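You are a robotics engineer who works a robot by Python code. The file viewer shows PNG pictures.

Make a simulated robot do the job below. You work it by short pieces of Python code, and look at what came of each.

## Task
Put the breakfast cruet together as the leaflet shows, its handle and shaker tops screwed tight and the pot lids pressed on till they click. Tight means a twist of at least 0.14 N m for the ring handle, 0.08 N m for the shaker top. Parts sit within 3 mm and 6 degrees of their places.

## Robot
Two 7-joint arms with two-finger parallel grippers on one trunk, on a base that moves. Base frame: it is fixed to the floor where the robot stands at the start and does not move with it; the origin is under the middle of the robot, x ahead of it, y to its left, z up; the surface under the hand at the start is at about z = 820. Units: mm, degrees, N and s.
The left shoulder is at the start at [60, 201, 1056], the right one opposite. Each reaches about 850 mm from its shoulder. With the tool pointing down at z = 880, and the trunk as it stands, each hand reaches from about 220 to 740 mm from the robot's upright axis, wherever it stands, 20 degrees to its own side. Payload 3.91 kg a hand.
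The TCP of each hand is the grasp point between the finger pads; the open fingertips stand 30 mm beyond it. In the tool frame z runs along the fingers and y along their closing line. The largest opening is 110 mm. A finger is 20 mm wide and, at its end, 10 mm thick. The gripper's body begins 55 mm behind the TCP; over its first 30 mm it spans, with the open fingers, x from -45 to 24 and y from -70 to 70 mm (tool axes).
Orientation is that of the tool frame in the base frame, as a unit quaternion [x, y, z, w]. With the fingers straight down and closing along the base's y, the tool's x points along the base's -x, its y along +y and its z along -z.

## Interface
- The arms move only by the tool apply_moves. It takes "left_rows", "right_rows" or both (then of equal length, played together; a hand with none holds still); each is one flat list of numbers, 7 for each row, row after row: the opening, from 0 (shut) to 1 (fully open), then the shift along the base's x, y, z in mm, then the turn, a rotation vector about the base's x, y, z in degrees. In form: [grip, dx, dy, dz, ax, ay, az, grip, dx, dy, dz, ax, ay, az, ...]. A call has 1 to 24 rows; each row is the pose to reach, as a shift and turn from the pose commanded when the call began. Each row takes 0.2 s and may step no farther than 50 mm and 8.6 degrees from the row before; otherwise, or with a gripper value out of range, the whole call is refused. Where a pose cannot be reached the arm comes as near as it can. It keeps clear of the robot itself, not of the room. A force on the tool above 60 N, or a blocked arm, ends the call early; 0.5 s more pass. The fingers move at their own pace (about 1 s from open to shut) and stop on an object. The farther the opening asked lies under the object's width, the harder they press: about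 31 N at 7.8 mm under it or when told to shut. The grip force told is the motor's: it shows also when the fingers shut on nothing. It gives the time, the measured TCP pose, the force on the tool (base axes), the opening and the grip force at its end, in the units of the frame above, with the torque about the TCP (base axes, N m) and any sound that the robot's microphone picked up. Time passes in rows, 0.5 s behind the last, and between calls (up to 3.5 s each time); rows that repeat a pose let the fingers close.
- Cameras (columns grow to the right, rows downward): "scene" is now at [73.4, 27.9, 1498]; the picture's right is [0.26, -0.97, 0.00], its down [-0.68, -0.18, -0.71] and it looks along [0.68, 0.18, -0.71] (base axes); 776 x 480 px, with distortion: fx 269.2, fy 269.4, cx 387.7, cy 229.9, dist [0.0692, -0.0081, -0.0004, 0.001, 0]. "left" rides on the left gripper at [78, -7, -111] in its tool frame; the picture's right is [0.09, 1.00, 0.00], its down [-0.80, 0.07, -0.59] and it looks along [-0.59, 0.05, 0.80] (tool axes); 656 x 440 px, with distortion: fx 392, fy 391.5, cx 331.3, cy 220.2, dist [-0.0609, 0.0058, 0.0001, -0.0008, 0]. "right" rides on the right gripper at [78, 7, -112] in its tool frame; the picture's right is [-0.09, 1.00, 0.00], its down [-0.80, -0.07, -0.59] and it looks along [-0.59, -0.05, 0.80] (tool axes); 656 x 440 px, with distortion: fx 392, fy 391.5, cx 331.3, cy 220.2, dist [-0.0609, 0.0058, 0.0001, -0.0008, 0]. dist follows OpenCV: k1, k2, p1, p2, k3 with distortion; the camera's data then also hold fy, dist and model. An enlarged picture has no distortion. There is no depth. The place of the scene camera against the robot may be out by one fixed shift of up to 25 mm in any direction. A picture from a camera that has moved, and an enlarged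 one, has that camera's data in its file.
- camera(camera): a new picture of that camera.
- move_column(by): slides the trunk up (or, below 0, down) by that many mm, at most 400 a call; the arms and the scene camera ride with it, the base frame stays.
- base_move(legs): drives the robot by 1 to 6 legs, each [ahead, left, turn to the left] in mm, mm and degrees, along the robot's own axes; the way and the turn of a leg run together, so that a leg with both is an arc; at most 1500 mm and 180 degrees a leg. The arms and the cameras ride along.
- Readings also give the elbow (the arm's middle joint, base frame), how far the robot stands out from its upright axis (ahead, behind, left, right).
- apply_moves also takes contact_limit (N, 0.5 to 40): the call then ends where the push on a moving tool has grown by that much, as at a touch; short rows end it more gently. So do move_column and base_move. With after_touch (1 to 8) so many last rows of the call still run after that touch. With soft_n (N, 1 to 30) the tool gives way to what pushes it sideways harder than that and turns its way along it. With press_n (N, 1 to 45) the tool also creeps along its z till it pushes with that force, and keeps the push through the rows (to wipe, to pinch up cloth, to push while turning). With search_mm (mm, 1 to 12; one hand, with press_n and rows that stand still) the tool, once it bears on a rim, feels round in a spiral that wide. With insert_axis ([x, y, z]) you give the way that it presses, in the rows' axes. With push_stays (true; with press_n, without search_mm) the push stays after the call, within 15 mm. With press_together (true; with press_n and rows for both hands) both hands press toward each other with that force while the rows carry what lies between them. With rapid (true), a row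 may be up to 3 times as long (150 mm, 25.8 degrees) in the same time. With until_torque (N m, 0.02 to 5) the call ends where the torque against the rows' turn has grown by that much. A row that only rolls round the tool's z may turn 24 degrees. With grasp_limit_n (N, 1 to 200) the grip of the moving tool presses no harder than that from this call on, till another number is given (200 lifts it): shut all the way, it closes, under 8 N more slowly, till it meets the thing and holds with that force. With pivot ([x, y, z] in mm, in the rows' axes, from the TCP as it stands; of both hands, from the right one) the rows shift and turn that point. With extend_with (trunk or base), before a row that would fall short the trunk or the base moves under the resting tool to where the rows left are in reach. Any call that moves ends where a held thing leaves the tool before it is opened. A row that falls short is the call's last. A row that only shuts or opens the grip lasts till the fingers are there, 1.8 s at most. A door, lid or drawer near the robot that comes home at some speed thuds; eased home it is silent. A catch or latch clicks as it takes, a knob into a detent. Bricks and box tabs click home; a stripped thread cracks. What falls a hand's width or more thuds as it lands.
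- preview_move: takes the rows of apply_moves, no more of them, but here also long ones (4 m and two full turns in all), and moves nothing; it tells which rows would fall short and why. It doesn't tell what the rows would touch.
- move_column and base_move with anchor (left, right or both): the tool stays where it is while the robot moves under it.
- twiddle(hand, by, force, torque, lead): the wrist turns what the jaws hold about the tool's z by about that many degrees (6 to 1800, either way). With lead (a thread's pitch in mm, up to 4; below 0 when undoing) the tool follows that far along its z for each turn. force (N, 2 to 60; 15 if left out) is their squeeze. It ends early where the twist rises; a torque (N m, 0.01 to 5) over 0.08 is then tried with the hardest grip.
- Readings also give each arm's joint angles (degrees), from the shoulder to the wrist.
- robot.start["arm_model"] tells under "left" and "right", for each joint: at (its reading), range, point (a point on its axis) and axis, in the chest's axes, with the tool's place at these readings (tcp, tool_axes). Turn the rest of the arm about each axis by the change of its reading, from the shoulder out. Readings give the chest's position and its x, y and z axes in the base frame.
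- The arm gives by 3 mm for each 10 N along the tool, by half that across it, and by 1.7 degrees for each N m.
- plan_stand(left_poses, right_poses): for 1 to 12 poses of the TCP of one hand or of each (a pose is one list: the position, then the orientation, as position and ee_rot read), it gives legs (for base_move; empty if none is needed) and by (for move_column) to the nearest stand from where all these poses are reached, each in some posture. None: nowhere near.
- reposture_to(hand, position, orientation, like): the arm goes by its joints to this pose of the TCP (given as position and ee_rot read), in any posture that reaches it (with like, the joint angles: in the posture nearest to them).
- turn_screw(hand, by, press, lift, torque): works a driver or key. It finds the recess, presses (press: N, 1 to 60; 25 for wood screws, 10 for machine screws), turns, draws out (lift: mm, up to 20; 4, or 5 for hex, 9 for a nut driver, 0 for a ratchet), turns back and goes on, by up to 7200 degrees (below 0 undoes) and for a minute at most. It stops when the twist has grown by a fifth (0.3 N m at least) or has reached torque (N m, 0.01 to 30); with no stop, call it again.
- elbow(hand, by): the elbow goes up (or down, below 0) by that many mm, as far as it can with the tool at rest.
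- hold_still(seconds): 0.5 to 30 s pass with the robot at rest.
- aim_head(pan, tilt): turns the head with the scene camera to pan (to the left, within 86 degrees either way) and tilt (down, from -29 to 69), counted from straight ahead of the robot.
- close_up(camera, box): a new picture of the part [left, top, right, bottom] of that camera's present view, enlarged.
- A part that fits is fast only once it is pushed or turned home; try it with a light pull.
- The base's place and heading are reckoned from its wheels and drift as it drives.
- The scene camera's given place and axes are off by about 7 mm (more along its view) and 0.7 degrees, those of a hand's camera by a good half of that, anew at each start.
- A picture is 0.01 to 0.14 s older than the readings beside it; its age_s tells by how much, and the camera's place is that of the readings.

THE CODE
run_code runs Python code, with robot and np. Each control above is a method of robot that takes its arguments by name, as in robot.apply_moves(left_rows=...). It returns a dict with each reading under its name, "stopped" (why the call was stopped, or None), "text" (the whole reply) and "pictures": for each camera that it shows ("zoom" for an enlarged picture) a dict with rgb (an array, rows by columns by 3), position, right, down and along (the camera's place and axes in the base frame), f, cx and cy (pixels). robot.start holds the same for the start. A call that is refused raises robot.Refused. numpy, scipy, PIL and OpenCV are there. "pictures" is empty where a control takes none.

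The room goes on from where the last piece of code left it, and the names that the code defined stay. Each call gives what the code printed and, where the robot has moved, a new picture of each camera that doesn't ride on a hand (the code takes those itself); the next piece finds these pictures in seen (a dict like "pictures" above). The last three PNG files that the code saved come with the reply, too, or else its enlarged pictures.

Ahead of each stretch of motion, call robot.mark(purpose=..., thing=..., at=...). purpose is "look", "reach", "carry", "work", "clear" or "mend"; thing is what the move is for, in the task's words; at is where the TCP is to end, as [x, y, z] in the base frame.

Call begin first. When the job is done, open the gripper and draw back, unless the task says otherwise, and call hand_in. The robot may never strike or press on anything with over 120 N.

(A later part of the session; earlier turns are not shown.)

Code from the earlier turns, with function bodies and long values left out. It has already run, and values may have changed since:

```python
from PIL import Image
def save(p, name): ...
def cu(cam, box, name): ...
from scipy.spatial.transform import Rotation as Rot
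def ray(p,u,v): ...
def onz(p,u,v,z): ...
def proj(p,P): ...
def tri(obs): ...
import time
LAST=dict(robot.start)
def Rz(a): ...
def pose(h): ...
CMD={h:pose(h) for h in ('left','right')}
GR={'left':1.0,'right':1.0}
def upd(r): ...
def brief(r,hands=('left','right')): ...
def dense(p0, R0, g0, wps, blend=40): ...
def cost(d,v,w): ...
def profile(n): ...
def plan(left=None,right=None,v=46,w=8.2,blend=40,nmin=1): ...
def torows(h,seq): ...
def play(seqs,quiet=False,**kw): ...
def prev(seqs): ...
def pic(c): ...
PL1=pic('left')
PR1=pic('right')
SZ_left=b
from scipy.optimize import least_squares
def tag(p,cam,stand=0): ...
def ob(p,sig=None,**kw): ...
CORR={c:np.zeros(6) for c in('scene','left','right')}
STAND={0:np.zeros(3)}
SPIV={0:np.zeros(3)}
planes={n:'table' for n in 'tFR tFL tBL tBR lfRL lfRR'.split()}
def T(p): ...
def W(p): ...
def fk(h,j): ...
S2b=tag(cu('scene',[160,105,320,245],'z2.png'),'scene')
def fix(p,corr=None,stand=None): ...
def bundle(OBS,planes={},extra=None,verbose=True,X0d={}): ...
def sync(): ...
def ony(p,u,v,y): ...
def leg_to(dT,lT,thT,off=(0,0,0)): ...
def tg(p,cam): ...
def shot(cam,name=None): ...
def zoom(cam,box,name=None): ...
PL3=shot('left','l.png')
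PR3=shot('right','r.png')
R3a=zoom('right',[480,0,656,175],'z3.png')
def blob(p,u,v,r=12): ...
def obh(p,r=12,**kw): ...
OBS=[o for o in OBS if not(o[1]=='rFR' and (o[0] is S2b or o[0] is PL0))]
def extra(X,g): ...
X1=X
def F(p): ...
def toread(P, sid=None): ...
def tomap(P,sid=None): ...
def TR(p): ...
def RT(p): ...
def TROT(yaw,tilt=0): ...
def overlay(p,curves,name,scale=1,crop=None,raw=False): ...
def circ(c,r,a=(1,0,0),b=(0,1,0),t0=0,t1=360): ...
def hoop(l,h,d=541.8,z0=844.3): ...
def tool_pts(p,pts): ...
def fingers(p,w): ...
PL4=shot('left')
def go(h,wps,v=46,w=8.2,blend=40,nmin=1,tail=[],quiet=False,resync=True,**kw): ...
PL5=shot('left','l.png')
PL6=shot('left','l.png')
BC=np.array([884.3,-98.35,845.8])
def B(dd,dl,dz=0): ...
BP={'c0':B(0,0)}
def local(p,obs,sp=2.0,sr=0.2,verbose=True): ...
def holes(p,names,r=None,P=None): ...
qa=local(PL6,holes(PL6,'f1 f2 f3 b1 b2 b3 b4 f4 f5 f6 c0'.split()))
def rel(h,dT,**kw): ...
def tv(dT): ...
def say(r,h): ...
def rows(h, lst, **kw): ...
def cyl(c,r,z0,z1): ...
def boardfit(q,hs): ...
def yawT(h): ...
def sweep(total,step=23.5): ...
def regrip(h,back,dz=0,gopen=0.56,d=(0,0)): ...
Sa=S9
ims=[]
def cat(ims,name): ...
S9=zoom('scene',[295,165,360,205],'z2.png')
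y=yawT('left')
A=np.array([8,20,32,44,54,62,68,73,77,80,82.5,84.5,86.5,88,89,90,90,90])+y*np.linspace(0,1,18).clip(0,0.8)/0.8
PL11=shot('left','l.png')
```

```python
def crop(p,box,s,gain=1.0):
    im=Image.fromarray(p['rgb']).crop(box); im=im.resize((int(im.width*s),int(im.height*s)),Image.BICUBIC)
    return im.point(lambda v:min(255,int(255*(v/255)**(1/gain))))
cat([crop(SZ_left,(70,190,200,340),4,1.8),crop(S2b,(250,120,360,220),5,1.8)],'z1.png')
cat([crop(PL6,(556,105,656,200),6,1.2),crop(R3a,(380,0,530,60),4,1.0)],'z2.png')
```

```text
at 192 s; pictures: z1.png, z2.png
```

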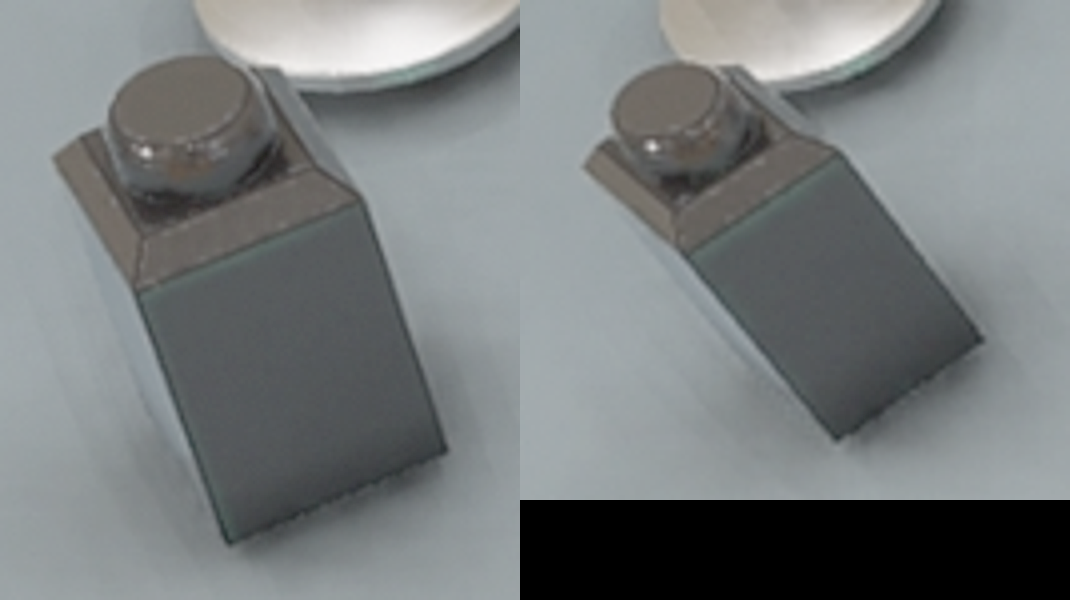

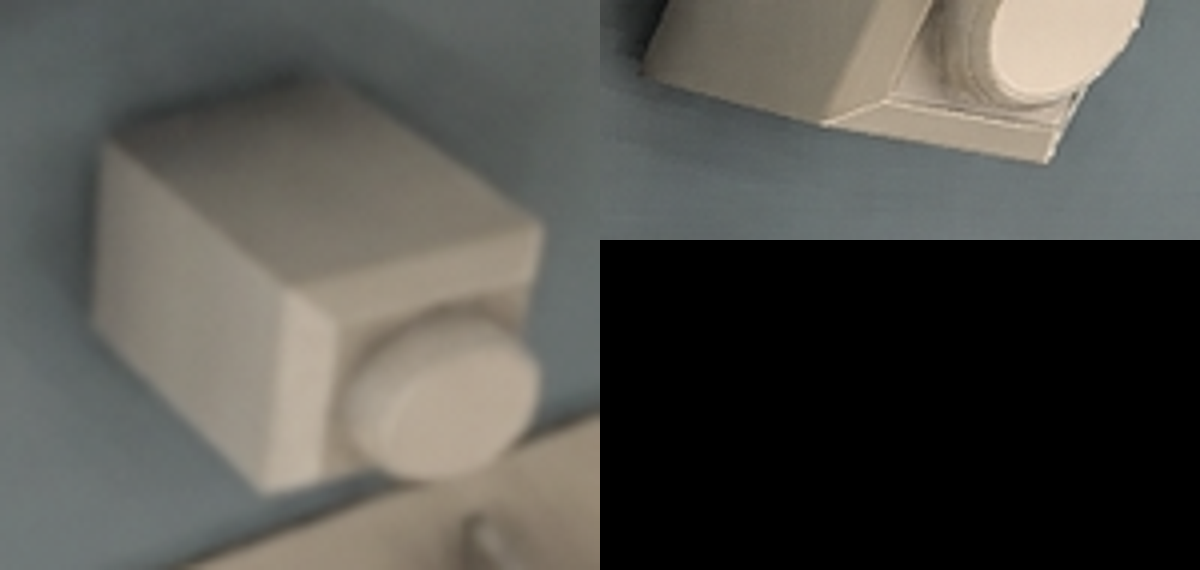

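```python
def uc(box,s,xo=0): return lambda x,y:((x-xo+0.5)/s-0.5+box[0],(y+0.5)/s-0.5+box[1])
ZT=820.0
def shk(x,key):
    d,l,yaw,a,h,H=x[:6]; z0=x[6] if len(x)>6 else ZT
    if key=='N': return np.array([d,l,z0+H])
    s={'FL':(-1,1),'FR':(-1,-1),'BL':(1,1),'BR':(1,-1)}[key[1:]]
    return np.array([d,l,z0+(0 if key[0]=='b' else h)])+Rz(yaw).apply([s[0]*a/2,s[1]*a/2,0])
u1=uc((70,190),4);u2=uc((250,120),5,520);u3=uc((556,105),6);u4=uc((380,0),4,600)
oB=[(F(SZ_left),k,u1(*v)) for k,v in dict(bFL=(231,546),bFR=(448,451),sFL=(139,290),sFR=(363,203),sBL=(53,158),N=(181,102)).items()]+[(F(S2b),k,u2(*v)) for k,v in dict(bFL=(837,441),bFR=(984,341),sFL=(689,256),sFR=(841,152),sBL=(585,166),N=(668,103)).items()]
oW=[(qa,k,u3(*v)) for k,v in dict(bBL=(107,142),bBR=(332,80),bFL=(93,323),sBL=(288,289),sBR=(542,222),sFL=(262,491),N=(462,408)).items()]+[(F(R3a),k,u4(*v)) for k,v in dict(bBR=(643,75),sBR=(823,124),sBL=(1048,162)).items()]
def fitshk(o,x0,fixed=None):
    f=lambda x: np.concatenate([(proj(q,W(shk(np.concatenate([x,fixed]) if fixed is not None else x,k)))[0]-uv)/max(1,q['f']/700) for q,k,uv in o])
    s=least_squares(f,x0); print(s.x,'rms',np.sqrt(np.mean(s.fun**2)).round(2)); return s.x
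xB=fitshk(oB,[776,347,30,30,42,55]); xW=fitshk(oW,[735,-250,0,30,42,55])
```

```text
[770.7 345.6  33.7  31.   47.5  61.2] rms 0.18
[ 728.6 -279.5   -6.8   31.4   48.8   61.6] rms 0.82
at 192 s; pictures: none, as the robot has not moved
```

```python
def mv(left=None,right=None,v=46,w=8.2,blend=40,nmin=1,pre=None,tail=None,check=True,**kw):
    sync()
    sq=plan(left=left,right=right,v=v,w=w,blend=blend,nmin=nmin)
    if pre:
        for h in sq: sq[h].insert(0,(CMD[h][0],CMD[h][1],pre.get(h,GR[h])))
    if tail:
        for h in sq: e=sq[h][-1]; sq[h].append((e[0],e[1],tail.get(h,e[2])))
    if check:
        n=len(next(iter(sq.values()))); idx=np.unique(np.linspace(0,n-1,min(n,24)).round().astype(int))
        t=robot.preview_move(**{h+'_rows':torows(h,[s[i] for i in idx]) for h,s in sq.items()})['text']
        if 'every row is in reach' not in t: print('PREVIEW:',t); raise RuntimeError('out of reach')
    r=play(sq,quiet=True,**kw)
    for h in sq: say(r,h); print('  elbowT',RT(r[h+'_elbow']),'yawT %.1f'%yawT(h))
    return r
def wp(d,l,z,yaw,g,tilt=0): return (TR([d,l,z]),TROT(yaw,tilt),g)
def mark(purpose,thing,p): robot.mark(purpose=purpose,thing=thing,at=[round(float(v),1) for v in TR(p)])
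p=RT(LAST['left_position'])
mark('clear','ring handle',[p[0],p[1],1050])
r=rows('left',[(0.25,[0,0,0]),(0.25,[0,0,14]),(0.3,[0,0,45]),(0.35,[0,3,66])])
mark('reach','black and white shakers',[770.7,345.6,872])
r=mv(left=[wp(860,0,1075,-60,0.5),wp(775,330,1020,25,0.5),wp(770.7,345.6,935,33.7,0.5)],
     right=[wp(765,-480,1180,55,0.55),wp(740,-295,1060,83,0.5),wp(728.6,-279.5,935,83.2,0.5)],blend=70)
PL12=shot('left'); PR12=shot('right')
def shkcv(x):
    P=lambda k: shk(x,k)
    return [W([P(a+k) for k in('FL','FR','BR','BL','FL')]) for a in 'bs']+[W(circ(P('N'),8.5))]
xW[3:]=xB[3:]
L12=zoom('left',[230,30,430,200]); R12=zoom('right',[230,30,430,200])
overlay(L12,shkcv(xB)+fingers(L12,r['left_width']),'z1.png',1.4); overlay(R12,shkcv(xW)+fingers(R12,r['right_width']),'z2.png',1.4); save(PR12,'r.png')
```

```text
t=195.3 stopped=None
 left p=[ 886.5  142.6 1050.5] ypr=[-74.9  -0.   -0.2] F=[0.2 0.4 0.2] T=[0.0, 0.0, -0.01] w=38.0 ff=0.0 j=[  1.6  44.6   7.8  70.8 -27.2  68.7 -70.6] el=[ 598.3  165.5 1367.1]
  T: [ 885.5  -93.4 1050.5]
  | left joints allow a turn about the tool's z of: [110.0, -290.0]
t=199.9 stopped=None
 left p=[661.5 534.6 937.3] ypr=[49.  -0.1  0.2] F=[-0.1  0.   0.1] T=[-0.01, 0.02, -0.02] w=55.2 ff=0.1 j=[ 40.3  48.9 -17.3  56.6   0.3  60.  -11.8] el=[ 526.8  292.3 1296.8]
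  T: [771.6 344.  937.3]
  | left joints allow a turn about the tool's z of: [180.0, -200.0]
  | right joints allow a turn about the tool's z of: [270.0, -160.0]
  elbowT [ 577.8  145.7 1296.8] yawT 33.8
t=199.9 stopped=None
 right p=[783.4 -76.8 936. ] ypr=[98.6  0.2 -0.3] F=[ 0.   0.5 -0.6] T=[-0.02, -0.01, 0.03] w=55.0 ff=0.0 j=[ -9.9  58.5  25.8  96.  -52.9  53.2 -19.9] el=[ 731.2 -323.3 1329.7]
  T: [ 728.3 -278.   936. ]
  | left joints allow a turn about the tool's z of: [180.0, -200.0]
  | right joints allow a turn about the tool's z of: [270.0, -160.0]
  elbowT [ 613.  -502.  1329.7] yawT 83.3
at 200 s; pictures: scene, z1.png, z2.png, r.png
```

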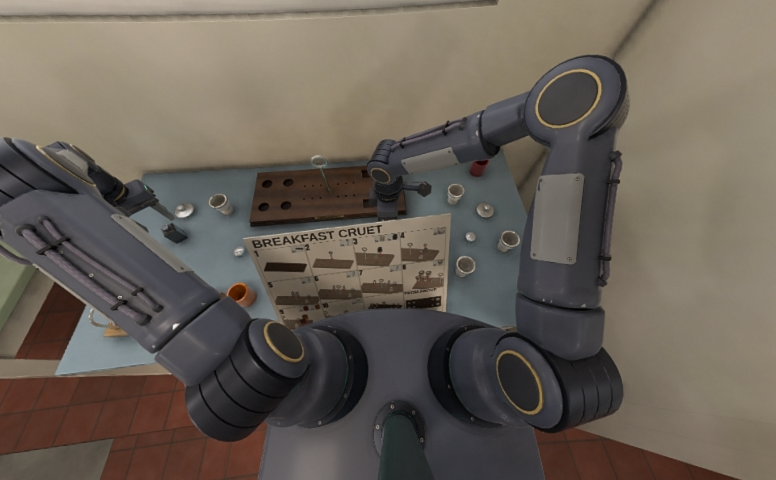

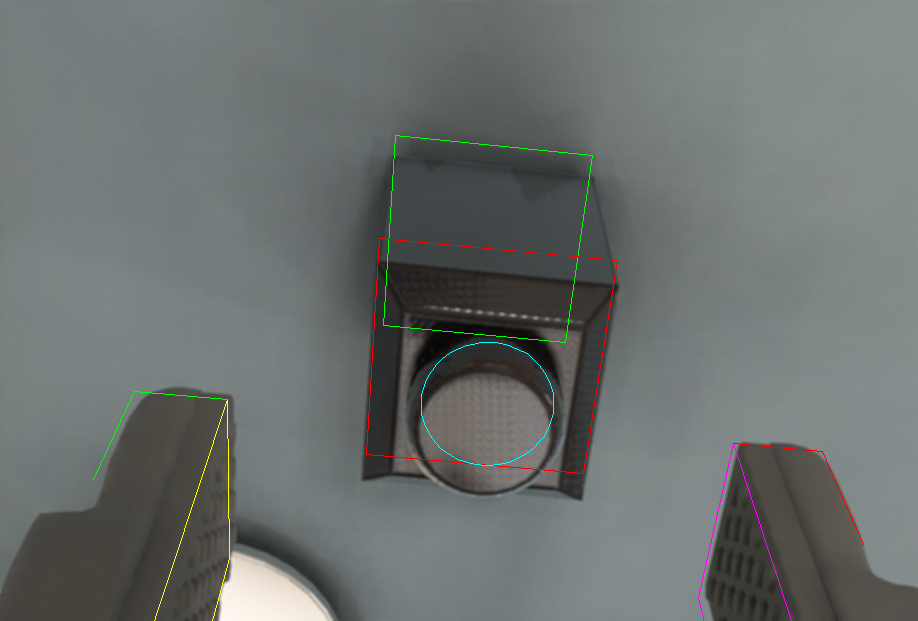

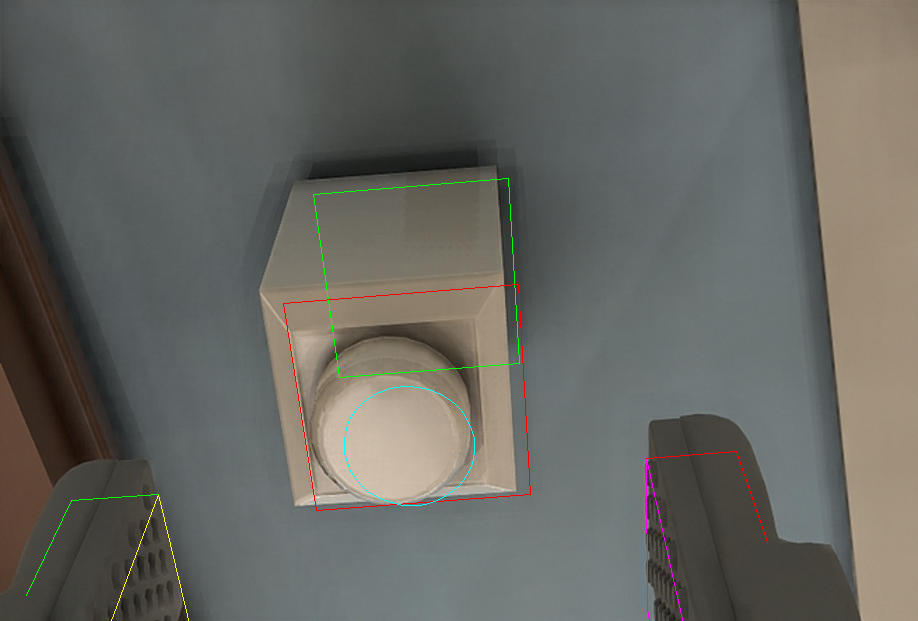

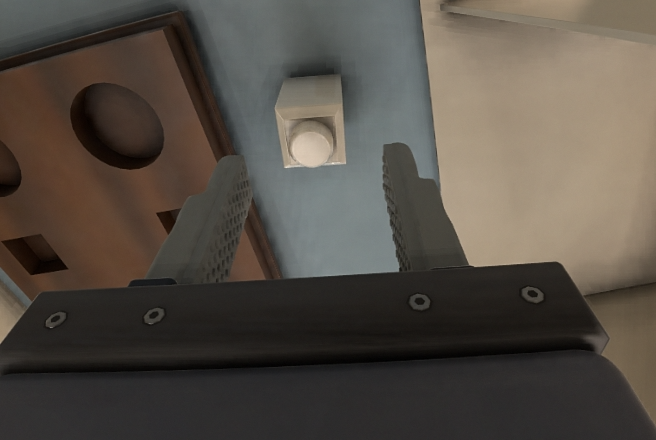

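```python
LF=zoom('left',[170,110,490,330]); RF=zoom('right',[150,110,470,330])
cat([crop(LF,(0,0,656,444),1.0,1.5),crop(RF,(0,0,656,444),1.0,1.5)],'z1.png')
cat([crop(PL1,(100,115,220,215),5,1.3),crop(PL1,(450,140,570,240),5,1.3)],'z2.png')
cat([crop(PR1,(90,145,210,245),5,1.3),crop(PR1,(430,120,550,220),5,1.3)],'z3.png')
```

```text
at 200 s; pictures: z1.png, z2.png, z3.png
```

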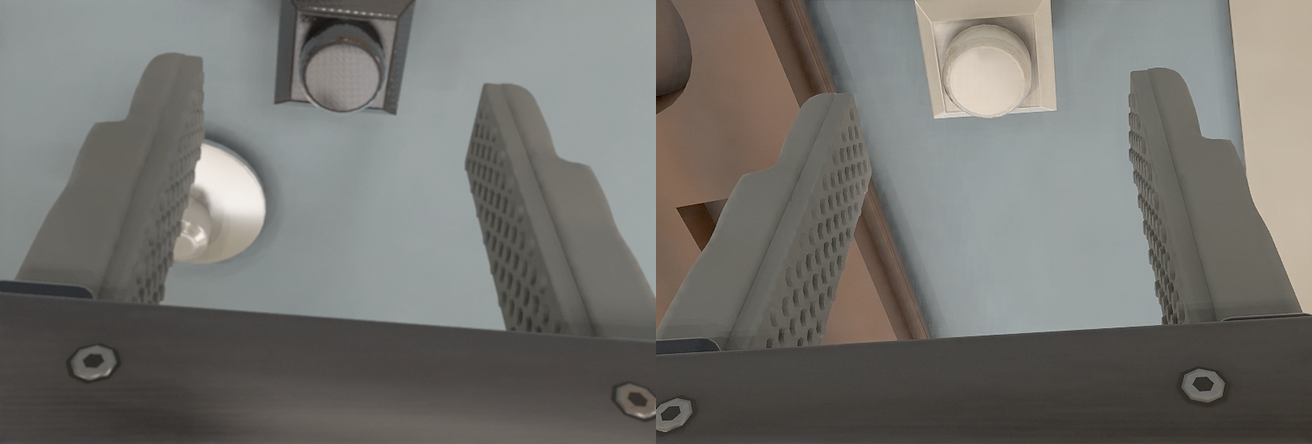

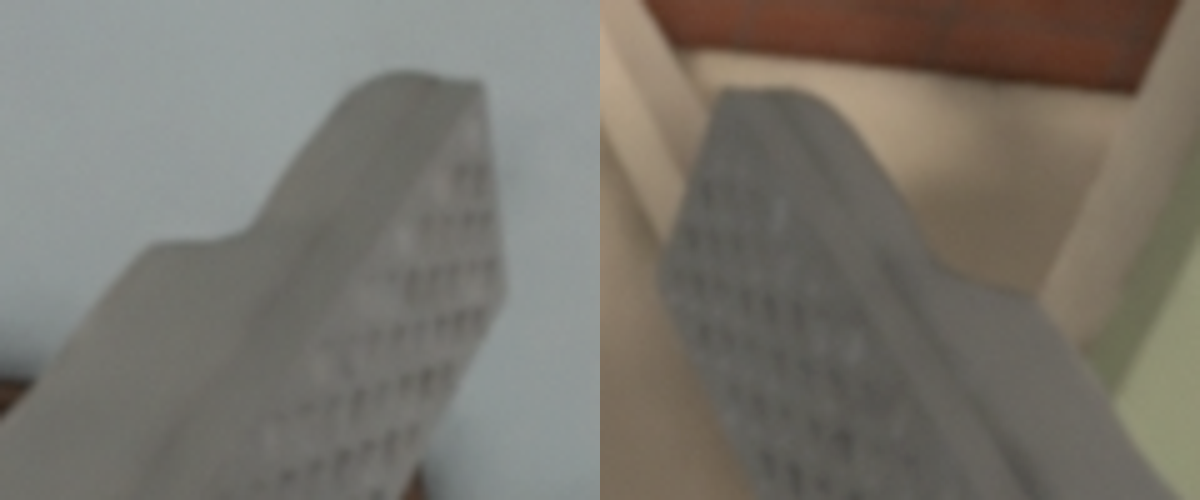

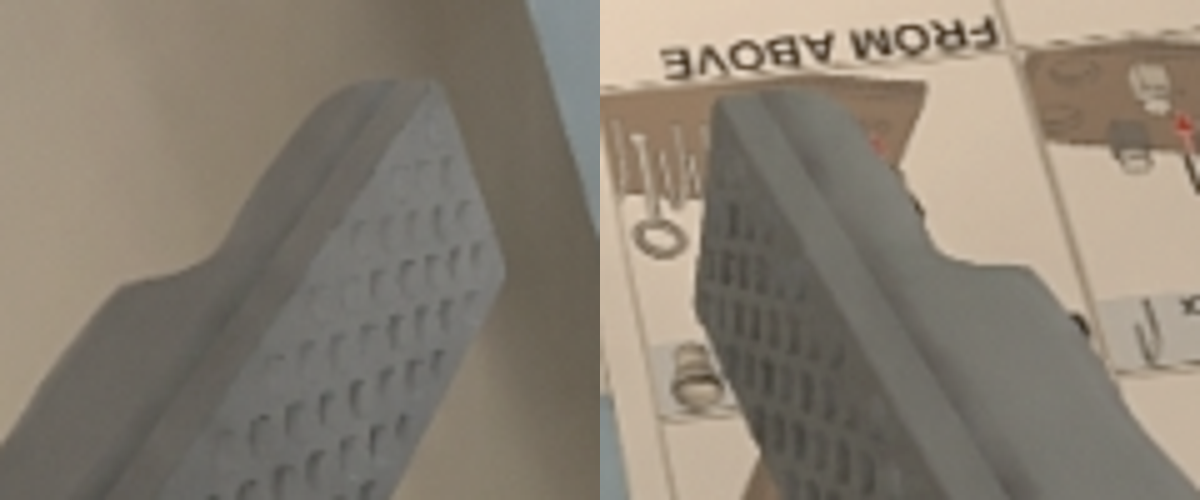

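```python
from scipy.sparse import lil_matrix
def projn(pos,M,p,P):
    c=(P-pos)@M; x=c[:,0]/c[:,2]; y=c[:,1]/c[:,2]
    if 'dist' in p:
        k1,k2,p1,p2,k3=p['dist']; r2=x*x+y*y; s=1+k1*r2+k2*r2*r2
        x,y=x*s+2*p1*x*y+p2*(r2+2*x*x), y*s+p1*(r2+2*y*y)+2*p2*x*y
    return np.stack([p['f']*x+p['cx'],p.get('fy',p['f'])*y+p['cy']],1)
def orth(p):
    M=np.stack([p['right'],p['down'],p['along']],1).astype(float); U,_,Vt=np.linalg.svd(M); return U@Vt
NOM={}
for h,ps in (('left',[PL3,PL4,PL5,PL6,PL11,PL12]),('right',[PR3,PR12])):
    pp=[p['tcp'][1].inv().apply(p['position']-p['tcp'][0]) for p in ps]; MM=Rot.from_matrix([p['tcp'][1].inv().as_matrix()@orth(p) for p in ps]).mean()
    print(h,np.array(pp).round(2).tolist()); NOM[h]=(np.mean(pp,0),MM.as_matrix())
FO=[]
def fo(h,p,w,u,**kw):
    for k,v in kw.items(): FO.append((h,p,w,k[:-1],-1 if k[-1]=='m' else 1,u(*v)))
idn=lambda x,y:(x,y)
fo('left',PL1,109.9,uc((100,115),5),Am=(483,82),Bm=(506,292),Cm=(152,244)); fo('left',PL1,109.9,uc((450,140),5,600),Ap=(722,90),Bp=(659,272),Cp=(1040,298))
fo('right',PR1,110.2,uc((90,145),5),Am=(441,85),Bm=(504,272),Cm=(122,288)); fo('right',PR1,110.2,uc((430,120),5,600),Ap=(716,98),Bp=(695,305),Cp=(1032,270))
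fo('left',LF,55.2,idn,Am=(202,57),Cm=(94,123),Ap=(485,84),Bp=(465,166),Cp=(590,165),Sm=(93,363),Sp=(636,400))
fo('right',RF,55.0,uc((0,0),1,656),Am=(853,95),Bm=(872,168),Cm=(744,175),Ap=(1131,71),Cp=(1233,139),Sm=(672,414),Sp=(1203,385))
fo('left',PL1,0,idn,Om=(97,281),Op=(585,315)); fo('right',PR1,0,idn,Om=(56,320),Op=(532,295))
FP0={'A':[10,0,30],'B':[-10,0,30],'C':[10,15,8],'S':[24,28,-62],'O':[24,50,-62]}
FSIG={'A':[.6,.3,.6],'B':[.6,.3,.6],'C':[5,5,8],'S':[3,10,10],'O':[3,10,10]}
# hole views from the screwing poses
for p,nm in ((PL6,'f1 f2 f3 b1 b2 b3 b4 f4 f5 f6 c0'),):
    for (P,c),n in zip(holes(p,nm.split()),nm.split()): OBS.append((p,n,c,None))
q=PL11; 
def bundle2(OBS,X0d,verbose=True):
    names=sorted({o[1] for o in OBS}); cams=['scene','left','right','shift']; st=[s for s in STAND if s!=0]
    groups=sorted(set(planes[n] for n in names if n in planes))
    byp={}
    for o in OBS: byp.setdefault(id(o[0]),[]).append(o)
    key=lambda p:(p['cam'],)+tuple(np.round(p['position']/3).astype(int))
    poses=sorted({key(oo[0][0]) for oo in byp.values() if oo[0][0]['cam']!='scene'})
    idx={}; x0=[]
    def add(k,v): idx[k]=slice(len(x0),len(x0)+len(v)); x0.extend(v)
    for c in cams: add(c,list(CORR[c]))
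    for s in st: add(('s',s),list(STAND[s]))
    for g_ in groups: add(('g',g_),[float(np.mean([X0d[n][2] for n in names if planes.get(n)==g_ and n in X0d]))])
    for k in FP0: add(('f',k),list(map(float,FP0[k])))
    for k in poses: add(('p',k),[0.]*6)
    for n in names: add(('x',n),list(X0d[n]))
    blocks=[]
    for oo in byp.values():
        p=oo[0][0]; M0=orth(p); ns=[o[1] for o in oo]; uv=np.array([o[2] for o in oo],float); s=max(0.6,p['f']/900)
        def f(x,p=p,M0=M0,ns=ns,uv=uv,s=s):
            c=x[idx[p['cam']]]; pos=p['position']+M0@c[:3]; M=M0@Rot.from_rotvec(np.radians(c[3:])).as_matrix()
            if p['cam']=='scene': pos=pos+Rz(p.get('head',0)).apply(x[idx['shift']][:3])
            else:
                e=x[idx[('p',key(p))]]; pos=pos+e[:3]; M=Rot.from_rotvec(np.radians(e[3:])).as_matrix()@M
            if p['stand']:
                sd=x[idx[('s',p['stand'])]]; Z=Rz(sd[2]).as_matrix(); pv=SPIV[p['stand']]; pos=Z@(pos-pv)+pv+[sd[0],sd[1],0]; M=Z@M
            return ((projn(pos,M,p,np.array([x[idx[('x',n)]] for n in ns]))-uv)/s).ravel()
        dep=[p['cam'],'shift' if p['cam']=='scene' else ('p',key(p))]+([('s',p['stand'])] if p['stand'] else [])
        blocks.append((f,[dep+[('x',n)] for n in ns for _ in (0,1)],('img',p['cam'],round(p['f']),ns)))
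    for h,p,w,k,sg,uv in FO:
        def f(x,h=h,p=p,w=w,k=k,sg=sg,uv=uv):
            c=x[idx[h]]; pos=NOM[h][0]+NOM[h][1]@c[:3]; M=NOM[h][1]@Rot.from_rotvec(np.radians(c[3:])).as_matrix()
            P=x[idx[('f',k)]].copy(); P[1]=sg*(P[1]+(w/2 if k in 'ABC' else 0))
            return (projn(pos,M,p,P[None])[0]-uv)/(0.6*p['f']/392)
        blocks.append((f,[[h,('f',k)]]*2,('fin',h,k,sg,w)))
    def prior(k,mu,sig): blocks.append((lambda x:(x[idx[k]]-mu)/sig,[[k]]*(idx[k].stop-idx[k].start),('prior',k)))
    prior('scene',0,np.array([5]*3+[.6]*3)); prior('shift',0,np.array([12]*3+[1]*3))
    for h in('left','right'): prior(h,0,np.array([3.]*3+[.35]*3))
    for s in st: prior(('s',s),0,np.array([15,15,1.5]))
    for k in FP0: prior(('f',k),np.array(FP0[k]),np.array(FSIG[k]))
    for k in poses: prior(('p',k),0,np.array([1.3]*3+[.12]*3))
    for n in names:
        if n in planes: blocks.append((lambda x,n=n:(x[idx[('x',n)]][2:]-x[idx[('g',planes[n])]])/0.2,[[('x',n),('g',planes[n])]],('pl',n)))
        else: blocks.append((lambda x,n=n:(x[idx[('x',n)]][2:]-900)/2000,[[('x',n)]],('z',n)))
    deps=[d for b in blocks for d in b[1]]; Sp=lil_matrix((len(deps),len(x0)),dtype=int)
    for i,d in enumerate(deps):
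        for k in d: Sp[i,idx[k]]=1
    fun=lambda x: np.concatenate([b[0](x) for b in blocks])
    from scipy.optimize._numdiff import approx_derivative, group_columns
    Sp=Sp.tocsr(); gr=group_columns(Sp)
    jac=lambda x: approx_derivative(fun,x,method='2-point',abs_step=1e-4,sparsity=(Sp,gr)).toarray()
    s=least_squares(fun,np.array(x0),jac=jac,loss='soft_l1',f_scale=1.5,x_scale='jac',max_nfev=40); x=s.x
    print('cost',s.cost)
    for k in idx:
        if k in cams or k[0] in 'sgfp': print(k,np.round(x[idx[k]],2).tolist())
    for b in blocks:
        e=b[0](x)
        if np.abs(e).max()>3: print('  big',b[2][:3],np.round(e[np.abs(e)>3],1), [b[2][3][i//2] for i in np.where(np.abs(e)>3)[0]] if b[2][0]=='img' else b[2])
    return {c:x[idx[c]] for c in cams},{s:x[idx[('s',s)]] for s in st},{n:x[idx[('x',n)]] for n in names}
OBS=[o for o in OBS if not(o[1]=='lfBL' and o[0] is PL3)]
t0=time.time(); corr2,stand2,X2=bundle2(OBS,X1); print(time.time()-t0)
for n in 'c0 f1 f6 b1 b6 e1 e2 e3 e4 pF pB sF_FL sF_BR sB_FL sB_BR hf1 hb1 hf6 hb6 potO potR cupL cupR1 cupR2 cupR3 lidL lidR topL topR'.split(): print(n,T(X2[n]),T(X2[n]-X1[n]),end='; ')
```

```text
left [[77.4, -6.43, -110.97], [78.49, -6.05, -110.68], [79.39, -6.85, -110.45], [78.69, -6.84, -111.45], [76.71, -6.93, -109.78], [77.94, -4.52, -110.41]]
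right [[76.62, 6.03, -111.22], [80.79, 7.5, -110.55]]
cost 125.65349456350461
scene [-1.9, -1.72, -0.34, -0.48, -0.38, 0.53]
left [-2.41, 1.29, 0.52, -0.22, 0.09, -0.59]
right [6.97, -0.47, -0.45, -0.08, 0.04, -0.23]
shift [5.82, 12.88, 7.26, 0.0, 0.0, 0.0]
('s', 1) [-6.11, -0.44, 0.0]
('g', 'board') [846.17]
('g', 'cup') [877.38]
('g', 'lid') [845.73]
('g', 'pot') [875.06]
('g', 'rack') [846.14]
('g', 'table') [820.36]
('g', 'top') [837.37]
('f', 'A') [9.44, 0.35, 30.1]
('f', 'B') [-9.03, 0.26, 29.97]
('f', 'C') [9.55, 14.37, 1.69]
('f', 'S') [23.08, 25.01, -62.71]
('f', 'O') [23.2, 45.54, -62.89]
('p', ('left', np.int64(96), np.int64(82), np.int64(414))) [0.69, -0.85, 1.11, 0.06, -0.06, -0.05]
('p', ('left', np.int64(108), np.int64(150), np.int64(444))) [0.23, -0.09, 0.55, -0.04, -0.03, -0.02]
('p', ('left', np.int64(138), np.int64(148), np.int64(450))) [-0.53, 0.66, -0.3, 0.09, 0.0, 0.01]
('p', ('left', np.int64(321), np.int64(41), np.int64(377))) [-0.18, -0.32, 0.11, -0.01, 0.01, 0.03]
('p', ('right', np.int64(121), np.int64(-19), np.int64(417))) [0.1, 0.98, -0.18, -0.02, -0.07, 0.04]
('p', ('right', np.int64(147), np.int64(-134), np.int64(447))) [0.31, -0.86, -0.85, -0.06, -0.07, -0.07]
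('p', ('right', np.int64(277), np.int64(-140), np.int64(470))) [-0.81, 0.1, -0.45, -0.0, 0.14, 0.11]
  big ('img', 'scene', 269) [4.7] ['tFR']
  big ('fin', 'left', 'B') [-3.4] ('fin', 'left', 'B', 1, 55.2)
3.8985795974731445
c0 [888.1 -97.3 846.2] [3.8 0.9 0.4]; f1 [863.3 -17.3 846.2] [4.1 1.4 0.3]; f6 [ 863.2 -177.2  846.2] [3.8 0.9 0.4]; b1 [913.2 -17.4 846.2] [4.2 1.5 0.3]; b6 [ 913.1 -177.3  846.2] [3.9 1.  0.4]; e1 [843.5 105.8 846.2] [3.3 1.4 0.4]; e2 [933.3 105.3 846.2] [3.4 1.8 0.3]; e3 [843.7  37.6 846.2] [3.6 1.3 0.4]; e4 [933.4  37.3 846.2] [3.8 1.7 0.3]; pF [ 839.7 -294.9  846.2] [4.  0.7 0.4]; pB [ 935.5 -295.   846.2] [4.  1.  0.4]; sF_FL [ 811.8 -204.8  846.2] [3.9 0.6 0.4]; sF_BR [ 844.8 -237.8  846.2] [3.9 0.7 0.4]; sB_FL [ 931.6 -205.   846.2] [3.9 1.  0.4]; sB_BR [ 964.4 -237.4  846.2] [4.  1.1 0.4]; hf1 [518.3 404.4 846.1] [1.2 0.6 1.9]; hb1 [568.1 404.7 846.1] [1.2 0.7 1.9]; hf6 [518.6 253.9 846.2] [1.8 0.3 1.9]; hb6 [568.3 254.1 846.2] [1.8 0.5 1.9]; potO [567.1 124.3 875. ] [2.6 0.5 1.3]; potR [ 941.6 -600.4  875.1] [3.9 1.1 1.3]; cupL [856.6 226.8 877.4] [2.8 1.6 0.4]; cupR1 [ 587.4 -474.   877.4] [ 4.9 -1.5  0.3]; cupR2 [ 652.4 -611.8  877.4] [ 5.1 -1.8  0.4]; cupR3 [ 828.8 -498.3  877.3] [4.1 0.8 0.4]; lidL [865.  355.7 845.7] [2.  1.8 1.3]; lidR [ 780.2 -590.2  845.7] [ 4.5 -0.2  1.3]; topL [705.6 163.5 837.4] [2.6 1.  0.8]; topR [ 690.7 -522.2  837.4] [ 5.  -1.6  0.8];
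at 200 s; pictures: none, as the robot has not moved
```

```python
CORR.update(corr2); STAND.update(stand2); X=X1=X2
BC=np.array([888.2,-97.3,846.2]); BA=-0.03; ZT=820.6
def mkboard():
    global BP
    BP={'c0':B(0,0)}
    for i,dl in enumerate([79.9,54.0,27.9,-27.9,-54.0,-79.9]):
        BP['f%d'%(i+1)]=B(-25,dl); BP['b%d'%(i+1)]=B(25,dl)
    for n,(a,b) in dict(e1=(-45,203),e2=(45,203),e3=(-45,135),e4=(45,135),pF=(-48,-197.7),pB=(48,-197.7),sF=(-60,-124),sB=(60,-124)).items(): BP[n]=B(a,b)
    for s,a in(('sF',-60),('sB',60)):
        for k,(i,j) in dict(FL=(-1,1),FR=(-1,-1),BL=(1,1),BR=(1,-1)).items(): BP[s+'_'+k]=B(a+16.5*i,-124+16.5*j)
mkboard(); print({k:(T(X[k])-v)[:2].round(1).tolist() for k,v in BP.items() if k in X})
def est(p):
    h=p['cam']; c,R=p['tcp']; Rc=Rot.from_matrix(orth(p)@NOM[h][1].T); Rm=Rot.concatenate([R,Rc]).mean()
    return 0.5*(c+p['position']-Rm.apply(NOM[h][0])),Rm
def F(p):
    if p['cam']=='scene' or 'tcp' not in p: return fix(p,None,STAND)
    c,R=est(p); h=p['cam']; M=R.as_matrix()@NOM[h][1]; q=dict(p); q.update(position=c+R.apply(NOM[h][0]),right=M[:,0],down=M[:,1],along=M[:,2])
    return fix(q,None,STAND)
def tool_pts(p,pts):
    c,R=est(p); return tomap(c+R.apply(np.array(pts,float)),p['stand'])
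def tcpT(p): return T(tomap(est(p)[0],p['stand']))
us=uc((0,0),1.4)
oB2=[(F(L12),k,us(*v)) for k,v in dict(bFR=(393,157),bFL=(595,178),sFR=(377,262),sFL=(619,286),sBR=(362,479),sBL=(583,500),N=(486,433)).items()]
# right hand looks toward +l: near face is the right (-l) face; picture right = -d
oW2=[(F(R12),k,us(*v)) for k,v in dict(bBR=(295,181),bFR=(496,165),sBR=(260,291),sFR=(503,272),sBL=(295,506),sFL=(515,491),N=(389,439)).items()]
xB2=fitshk(oB2,xB); xW2=fitshk(oW2,xW)
xB2=np.r_[fitshk(oB2,xB[:3],xB[3:]),xB[3:]]; xW2=np.r_[fitshk(oW2,xW[:3],xB[3:]),xB[3:]]
print(tcpT(L12),tcpT(R12))
overlay(L12,shkcv(xB2)+fingers(L12,55.2),'z1.png',1.0); overlay(R12,shkcv(xW2)+fingers(R12,55),'z2.png',1.0)
```

```text
{'c0': [-0.1, 0.0], 'f1': [0.1, 0.1], 'b1': [-0.1, -0.0], 'f2': [-0.0, 0.0], 'b2': [-0.1, -0.1], 'f3': [0.0, 0.2], 'b3': [-0.1, 0.0], 'f4': [0.1, 0.0], 'b4': [-0.1, -0.0], 'f5': [0.1, 0.1], 'b5': [-0.0, 0.1], 'f6': [-0.0, -0.0], 'b6': [-0.0, -0.1], 'e1': [0.2, 0.1], 'e2': [-0.0, -0.3], 'e3': [0.4, -0.1], 'e4': [0.1, -0.3], 'pF': [-0.4, 0.1], 'pB': [-0.6, 0.0], 'sF_FL': [0.1, -0.0], 'sF_FR': [0.2, -0.1], 'sF_BL': [0.2, 0.4], 'sF_BR': [0.2, 0.0], 'sB_FL': [-0.0, -0.2], 'sB_FR': [0.1, 1.0], 'sB_BL': [-0.0, -0.0], 'sB_BR': [-0.3, 0.5]}
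[775.2 348.   33.6  32.1  46.9  61. ] rms 0.15
[ 732.4 -278.3   -7.2   31.8   48.1   61.4] rms 0.2
[774.9 347.7  33.6] rms 1.49
[ 732.4 -278.3   -7.3] rms 1.44
[772.1 344.2 937.2] [ 729.3 -279.5  935.8]
at 200 s; pictures: z1.png, z2.png
```

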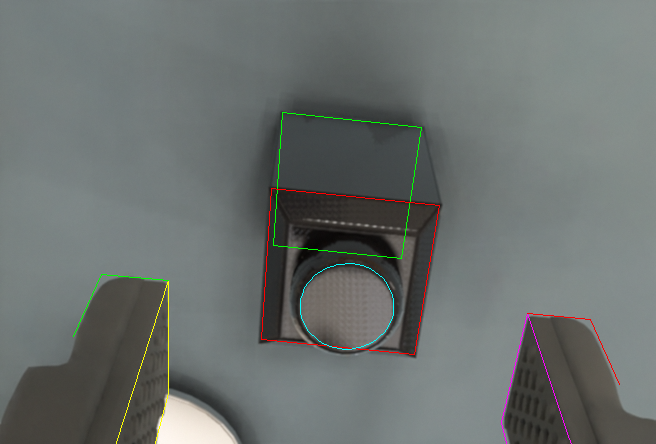

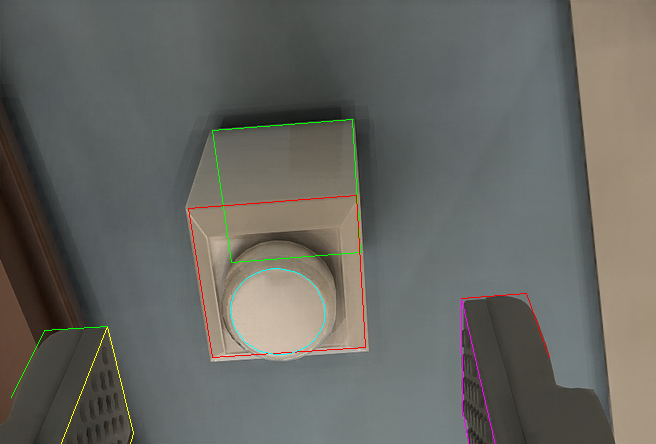

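```python
def relseq(wps,g0,v=30,w=8.2,blend=15,nmin=1):
    # wps: list of (dT, rot (Rot in reading frame), grip) relative to the commanded pose
    d=dense(np.zeros(3),Rot.identity(),g0,[(tv(a),b,c) for a,b,c in wps],blend); return d,cost(d,v,w)
def relmv(left=None,right=None,v=30,w=8.2,blend=15,nmin=1,pre=None,tail=None,quiet=False,**kw):
    old=dict(CMD)
    def conv(wps): return [(tv(a),Rz(b) if np.isscalar(b) else b,c) for a,b,c in wps] if wps else None
    for h in CMD: CMD[h]=(np.zeros(3),Rot.identity())
    sq=plan(left=conv(left),right=conv(right),v=v,w=w,blend=blend,nmin=nmin)
    for h in sq:
        if pre: sq[h].insert(0,(np.zeros(3),Rot.identity(),pre.get(h,GR[h])))
        if tail: e=sq[h][-1]; sq[h].append((e[0],e[1],tail.get(h,e[2])))
    r=play(sq,quiet=True,**kw); sync()
    if not quiet:
        for h in sq: say(r,h)
    return r
dl=np.array([775.2,348.0,873])-tcpT(L12); dr=np.array([732.4,-278.3,873])-tcpT(R12); print(dl,dr)
r=relmv(left=[(dl*[1,1,0.3],-0.2,0.48),(dl,-0.2,0.45)],right=[(dr*[1,1,0.3],-0.5,0.48),(dr,-0.5,0.45)],v=25,tail=dict(left=0,right=0))
L13=zoom('left',[230,70,430,270]); R13=zoom('right',[230,70,430,270])
cat([crop(L13,(100,0,556,444),1,1.3),crop(R13,(60,0,516,444),1,1.0)],'z1.png')
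```

```text
[  3.1   3.8 -64.2] [  3.1   1.2 -62.8]
t=202.8 stopped=None
 left p=[664.8 540.  871. ] ypr=[49.   0.2 -0.4] F=[0.2 0.5 0.1] T=[0.0, 0.0, 0.01] w=31.7 ff=30.6 j=[ 42.8  57.2 -16.4  52.    1.2  56.4 -12.1] el=[ 538.6  312.  1252.6]
  T: [777.2 347.8 871. ]
  | left joints allow a turn about the tool's z of: [180.0, -200.0]
  | right joints allow a turn about the tool's z of: [270.0, -160.0]
t=202.8 stopped=None
 right p=[788.7 -74.8 871.8] ypr=[98.1  0.2 -0. ] F=[-0.1  0.   0.1] T=[-0.03, 0.02, -0.04] w=31.7 ff=30.6 j=[ -9.6  66.6  21.8  93.7 -58.5  47.1 -16.9] el=[ 750.9 -304.1 1290.7]
  T: [ 735.4 -277.9  871.8]
  | left joints allow a turn about the tool's z of: [180.0, -200.0]
  | right joints allow a turn about the tool's z of: [270.0, -160.0]
at 203 s; pictures: scene, z1.png
```

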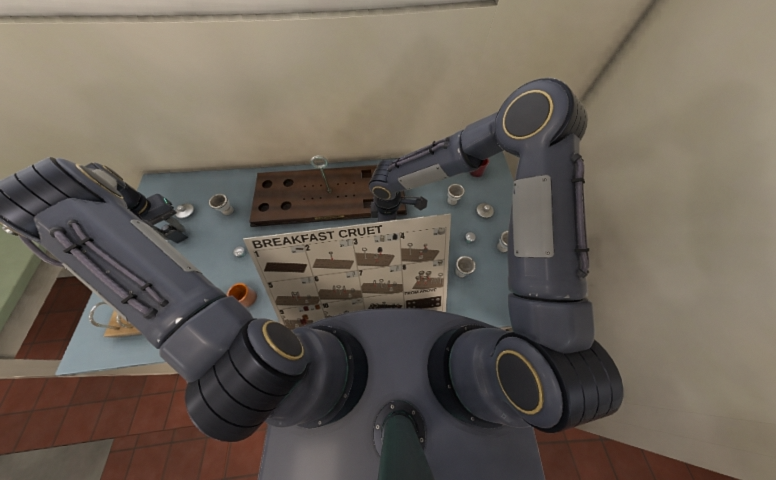

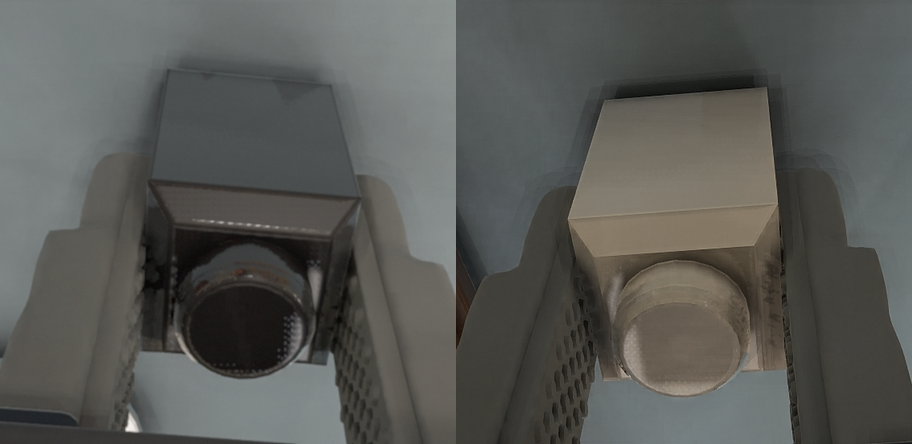

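```python
sF=BP['sF']; sB=BP['sB']
mark('carry','white shaker',[sF[0],sF[1],884])
pl=RT(LAST['left_position']); pr=RT(LAST['right_position'])
r=mv(left=[wp(pl[0],pl[1],930,33.6,0),wp(800,280,1000,25,0),wp(835,150,1050,12,0)],
     right=[wp(pr[0],pr[1],925,83,0),wp(sF[0]-8,sF[1]-5,925,90,0),wp(sF[0],sF[1],905,90,0)],blend=30)
R14=zoom('right',[215,30,435,200],'z1.png'); PR14=shot('right','r.png')
```

```text
t=205.1 stopped=None
 left p=[ 773.   365.9 1049.9] ypr=[26.9 -0.1  0.4] F=[-0.4  0.5 -1.3] T=[0.0, -0.01, 0.01] w=31.7 ff=31.2 j=[ 14.5  34.7 -15.5  72.6 -10.3  64.2  -6.6] el=[ 533.1  207.4 1387.5]
  T: [ 835.9  151.4 1049.9]
  | left joints allow a turn about the tool's z of: [180.0, -210.0]
  | right joints allow a turn about the tool's z of: [260.0, -140.0]
  elbowT [ 562.8   61.4 1387.5] yawT 11.7
t=205.1 stopped=None
 right p=[860.2   6.8 904.1] ypr=[105.3  -0.1   0.3] F=[-0.1 -0.1 -0.9] T=[0.01, -0.01, -0.01] w=31.7 ff=31.0 j=[-14.8  75.9  26.8  65.2 -51.8  62.7 -36.9] el=[ 754.3 -255.  1250.5]
  T: [ 825.8 -218.   904.1]
  | left joints allow a turn about the tool's z of: [180.0, -210.0]
  | right joints allow a turn about the tool's z of: [260.0, -140.0]
  elbowT [ 655.  -442.8 1250.5] yawT 90.1
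at 205 s; pictures: scene, z1.png, r.png
```

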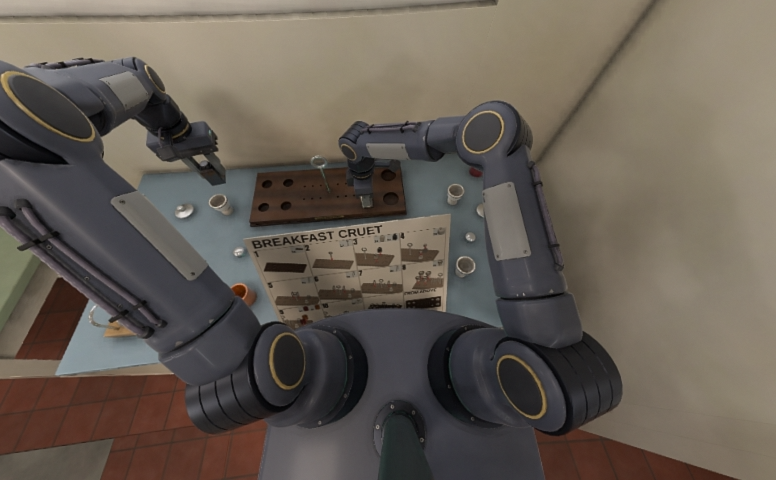

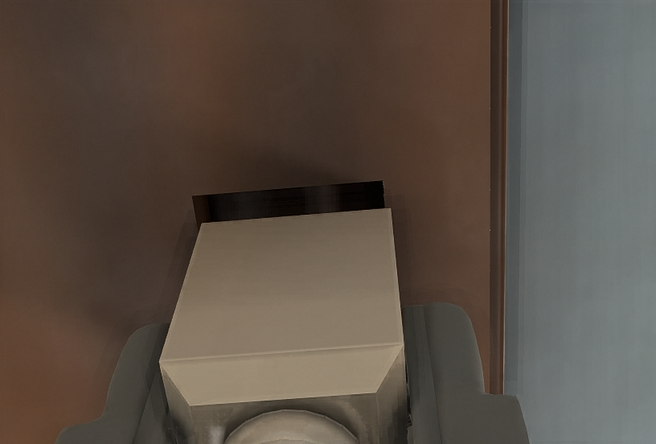

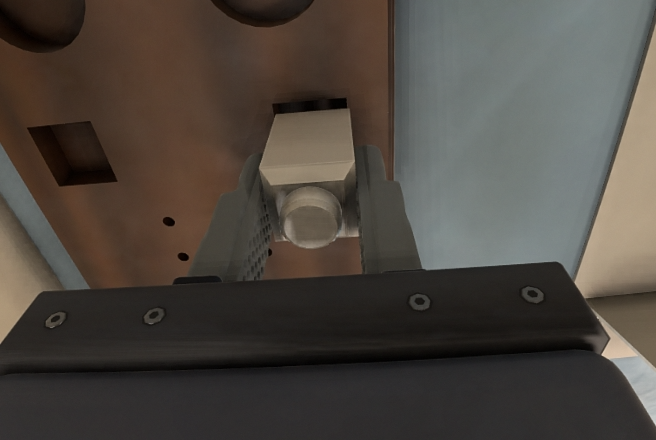

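```python
q=F(R14); tc=tcpT(R14); print('tcp',tc,'at grasp',tcpT(R13),tcpT(L13))
hz=tcpT(R13)[2]-ZT
def edge(q,a,b,z):
    A=T(onz(q,*a,z));Bq=T(onz(q,*b,z)); e=Bq-A; return (A+Bq)/2,np.linalg.norm(e),np.degrees(np.arctan2(e[1],e[0]))
print('pocket',edge(q,(192.5,196.5),(384,181),BC[2]),sF)
for z in (tc[2]-hz-1,tc[2]-hz,tc[2]-hz+1): print('shaker',edge(q,(201,223.5),(391.5,208),z),edge(q,(160,361),(403,342),z+47.5))
S14=zoom('scene',[340,180,400,220],'z1.png')
```

```text
tcp [ 825.6 -218.1  905. ] at grasp [ 734.9 -277.9  872.1] [776.8 347.2 871.6]
pocket (array([ 827.4, -237.4,  846.2]), np.float64(33.22188119027856), np.float64(179.97180194424115)) [ 828.1 -221.3  846.2]
shaker (array([ 826. , -234.9,  852.5]), np.float64(32.34505948263981), np.float64(-179.91296321066312)) (array([ 825.8, -235. ,  900. ]), np.float64(31.985372213259673), np.float64(-179.62506202641651))
shaker (array([ 825.9, -235.3,  853.5]), np.float64(32.146859147137405), np.float64(-179.91296321066307)) (array([ 825.7, -235.5,  901. ]), np.float64(31.70890639416375), np.float64(-179.62506202641657))
shaker (array([ 825.8, -235.7,  854.5]), np.float64(31.948658811635216), np.float64(-179.9129632106631)) (array([ 825.6, -236. ,  902. ]), np.float64(31.432440575067943), np.float64(-179.62506202641651))
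at 205 s; pictures: z1.png
```

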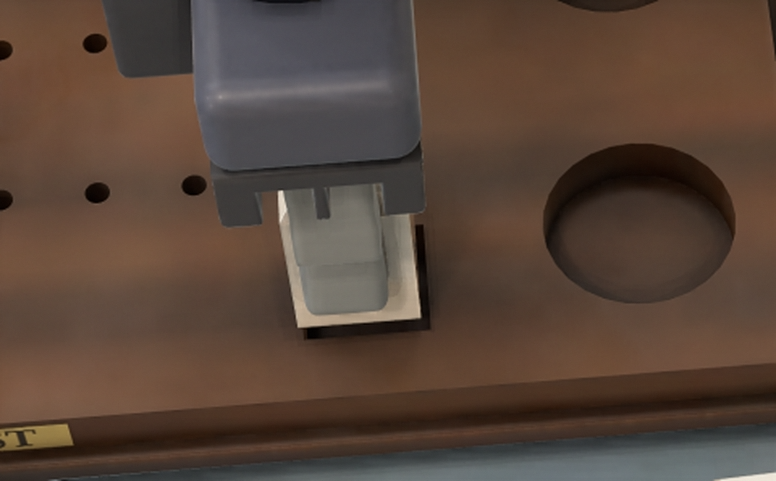

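```python
qs=F(S14)
print(edge(qs,(305,339.5),(430,329),BC[2]),edge(qs,(298,327),(421,318),853.5))
r=rows('right',[(0,[1.5,-1.5,-z]) for z in (2.5,5,8,11,14,17,20,22,24)],contact_limit=5)
R15=zoom('right',[215,30,435,200],'z1.png'); print(tcpT(R15))
```

```text
(array([ 811.7, -221.6,  846.2]), np.float64(32.79585270474226), np.float64(-89.63940184904683)) (array([ 810.8, -220. ,  853.5]), np.float64(31.9849286344424), np.float64(-90.36030926942632))
t=206.6 stopped=stopped in row 5 (right hand): the force on the tool changed by as much as was asked; the commanded pose now lies on the row's line, as far along as the tool got
 right p=[863.1   4.  897.6] ypr=[105.1  -0.2   0.3] F=[-0.9  1.   0.1] T=[0.02, 0.05, -0.02] w=31.7 ff=30.9 j=[-14.3  76.4  26.5  65.1 -51.9  62.  -37.3] el=[ 755.8 -253.9 1249.3]
  T: [ 827.9 -221.4  897.6]
  | right joints allow a turn about the tool's z of: [260.0, -140.0]
  | stopped in row 5 (right hand): the force on the tool changed by as much as was asked; the commanded pose now lies on the row's line, as far along as the tool got
[ 827.7 -221.4  898.2]
at 207 s; pictures: scene, z1.png
```

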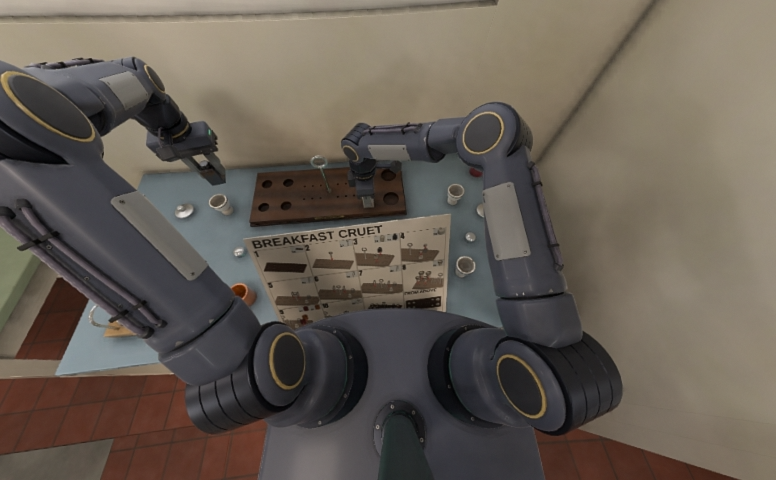

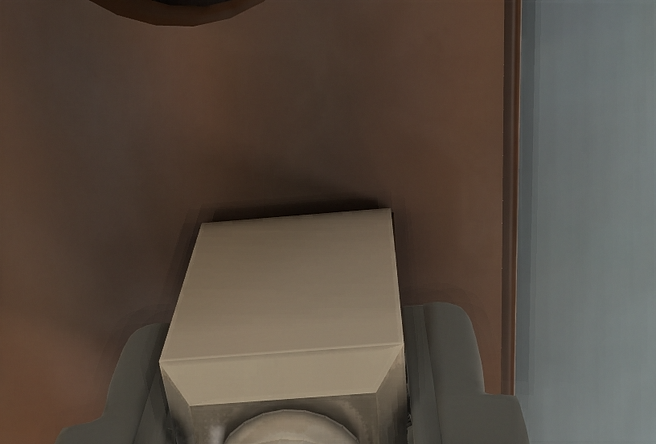

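```python
S15=zoom('scene',[350,190,385,215]); R15b=zoom('right',[260,90,365,135])
S15.keys(); cat([crop(S15,(100,40,700,481),1,1.4),crop(R15b,(0,0,656,444),1,1.6)],'z1.png')
q=F(R15); print(T(onz(q,503,200,BC[2])),T(onz(F(R14),490,200,BC[2])))
print('shaker',edge(q,(201,223.5),(391.5,208),BC[2]))
```

```text
[ 793.3 -238.1  846.2] [ 792.7 -232.5  846.2]
shaker (array([ 828. , -238.4,  846.2]), np.float64(32.251657323364476), np.float64(179.91736384269248))
at 207 s; pictures: z1.png
```

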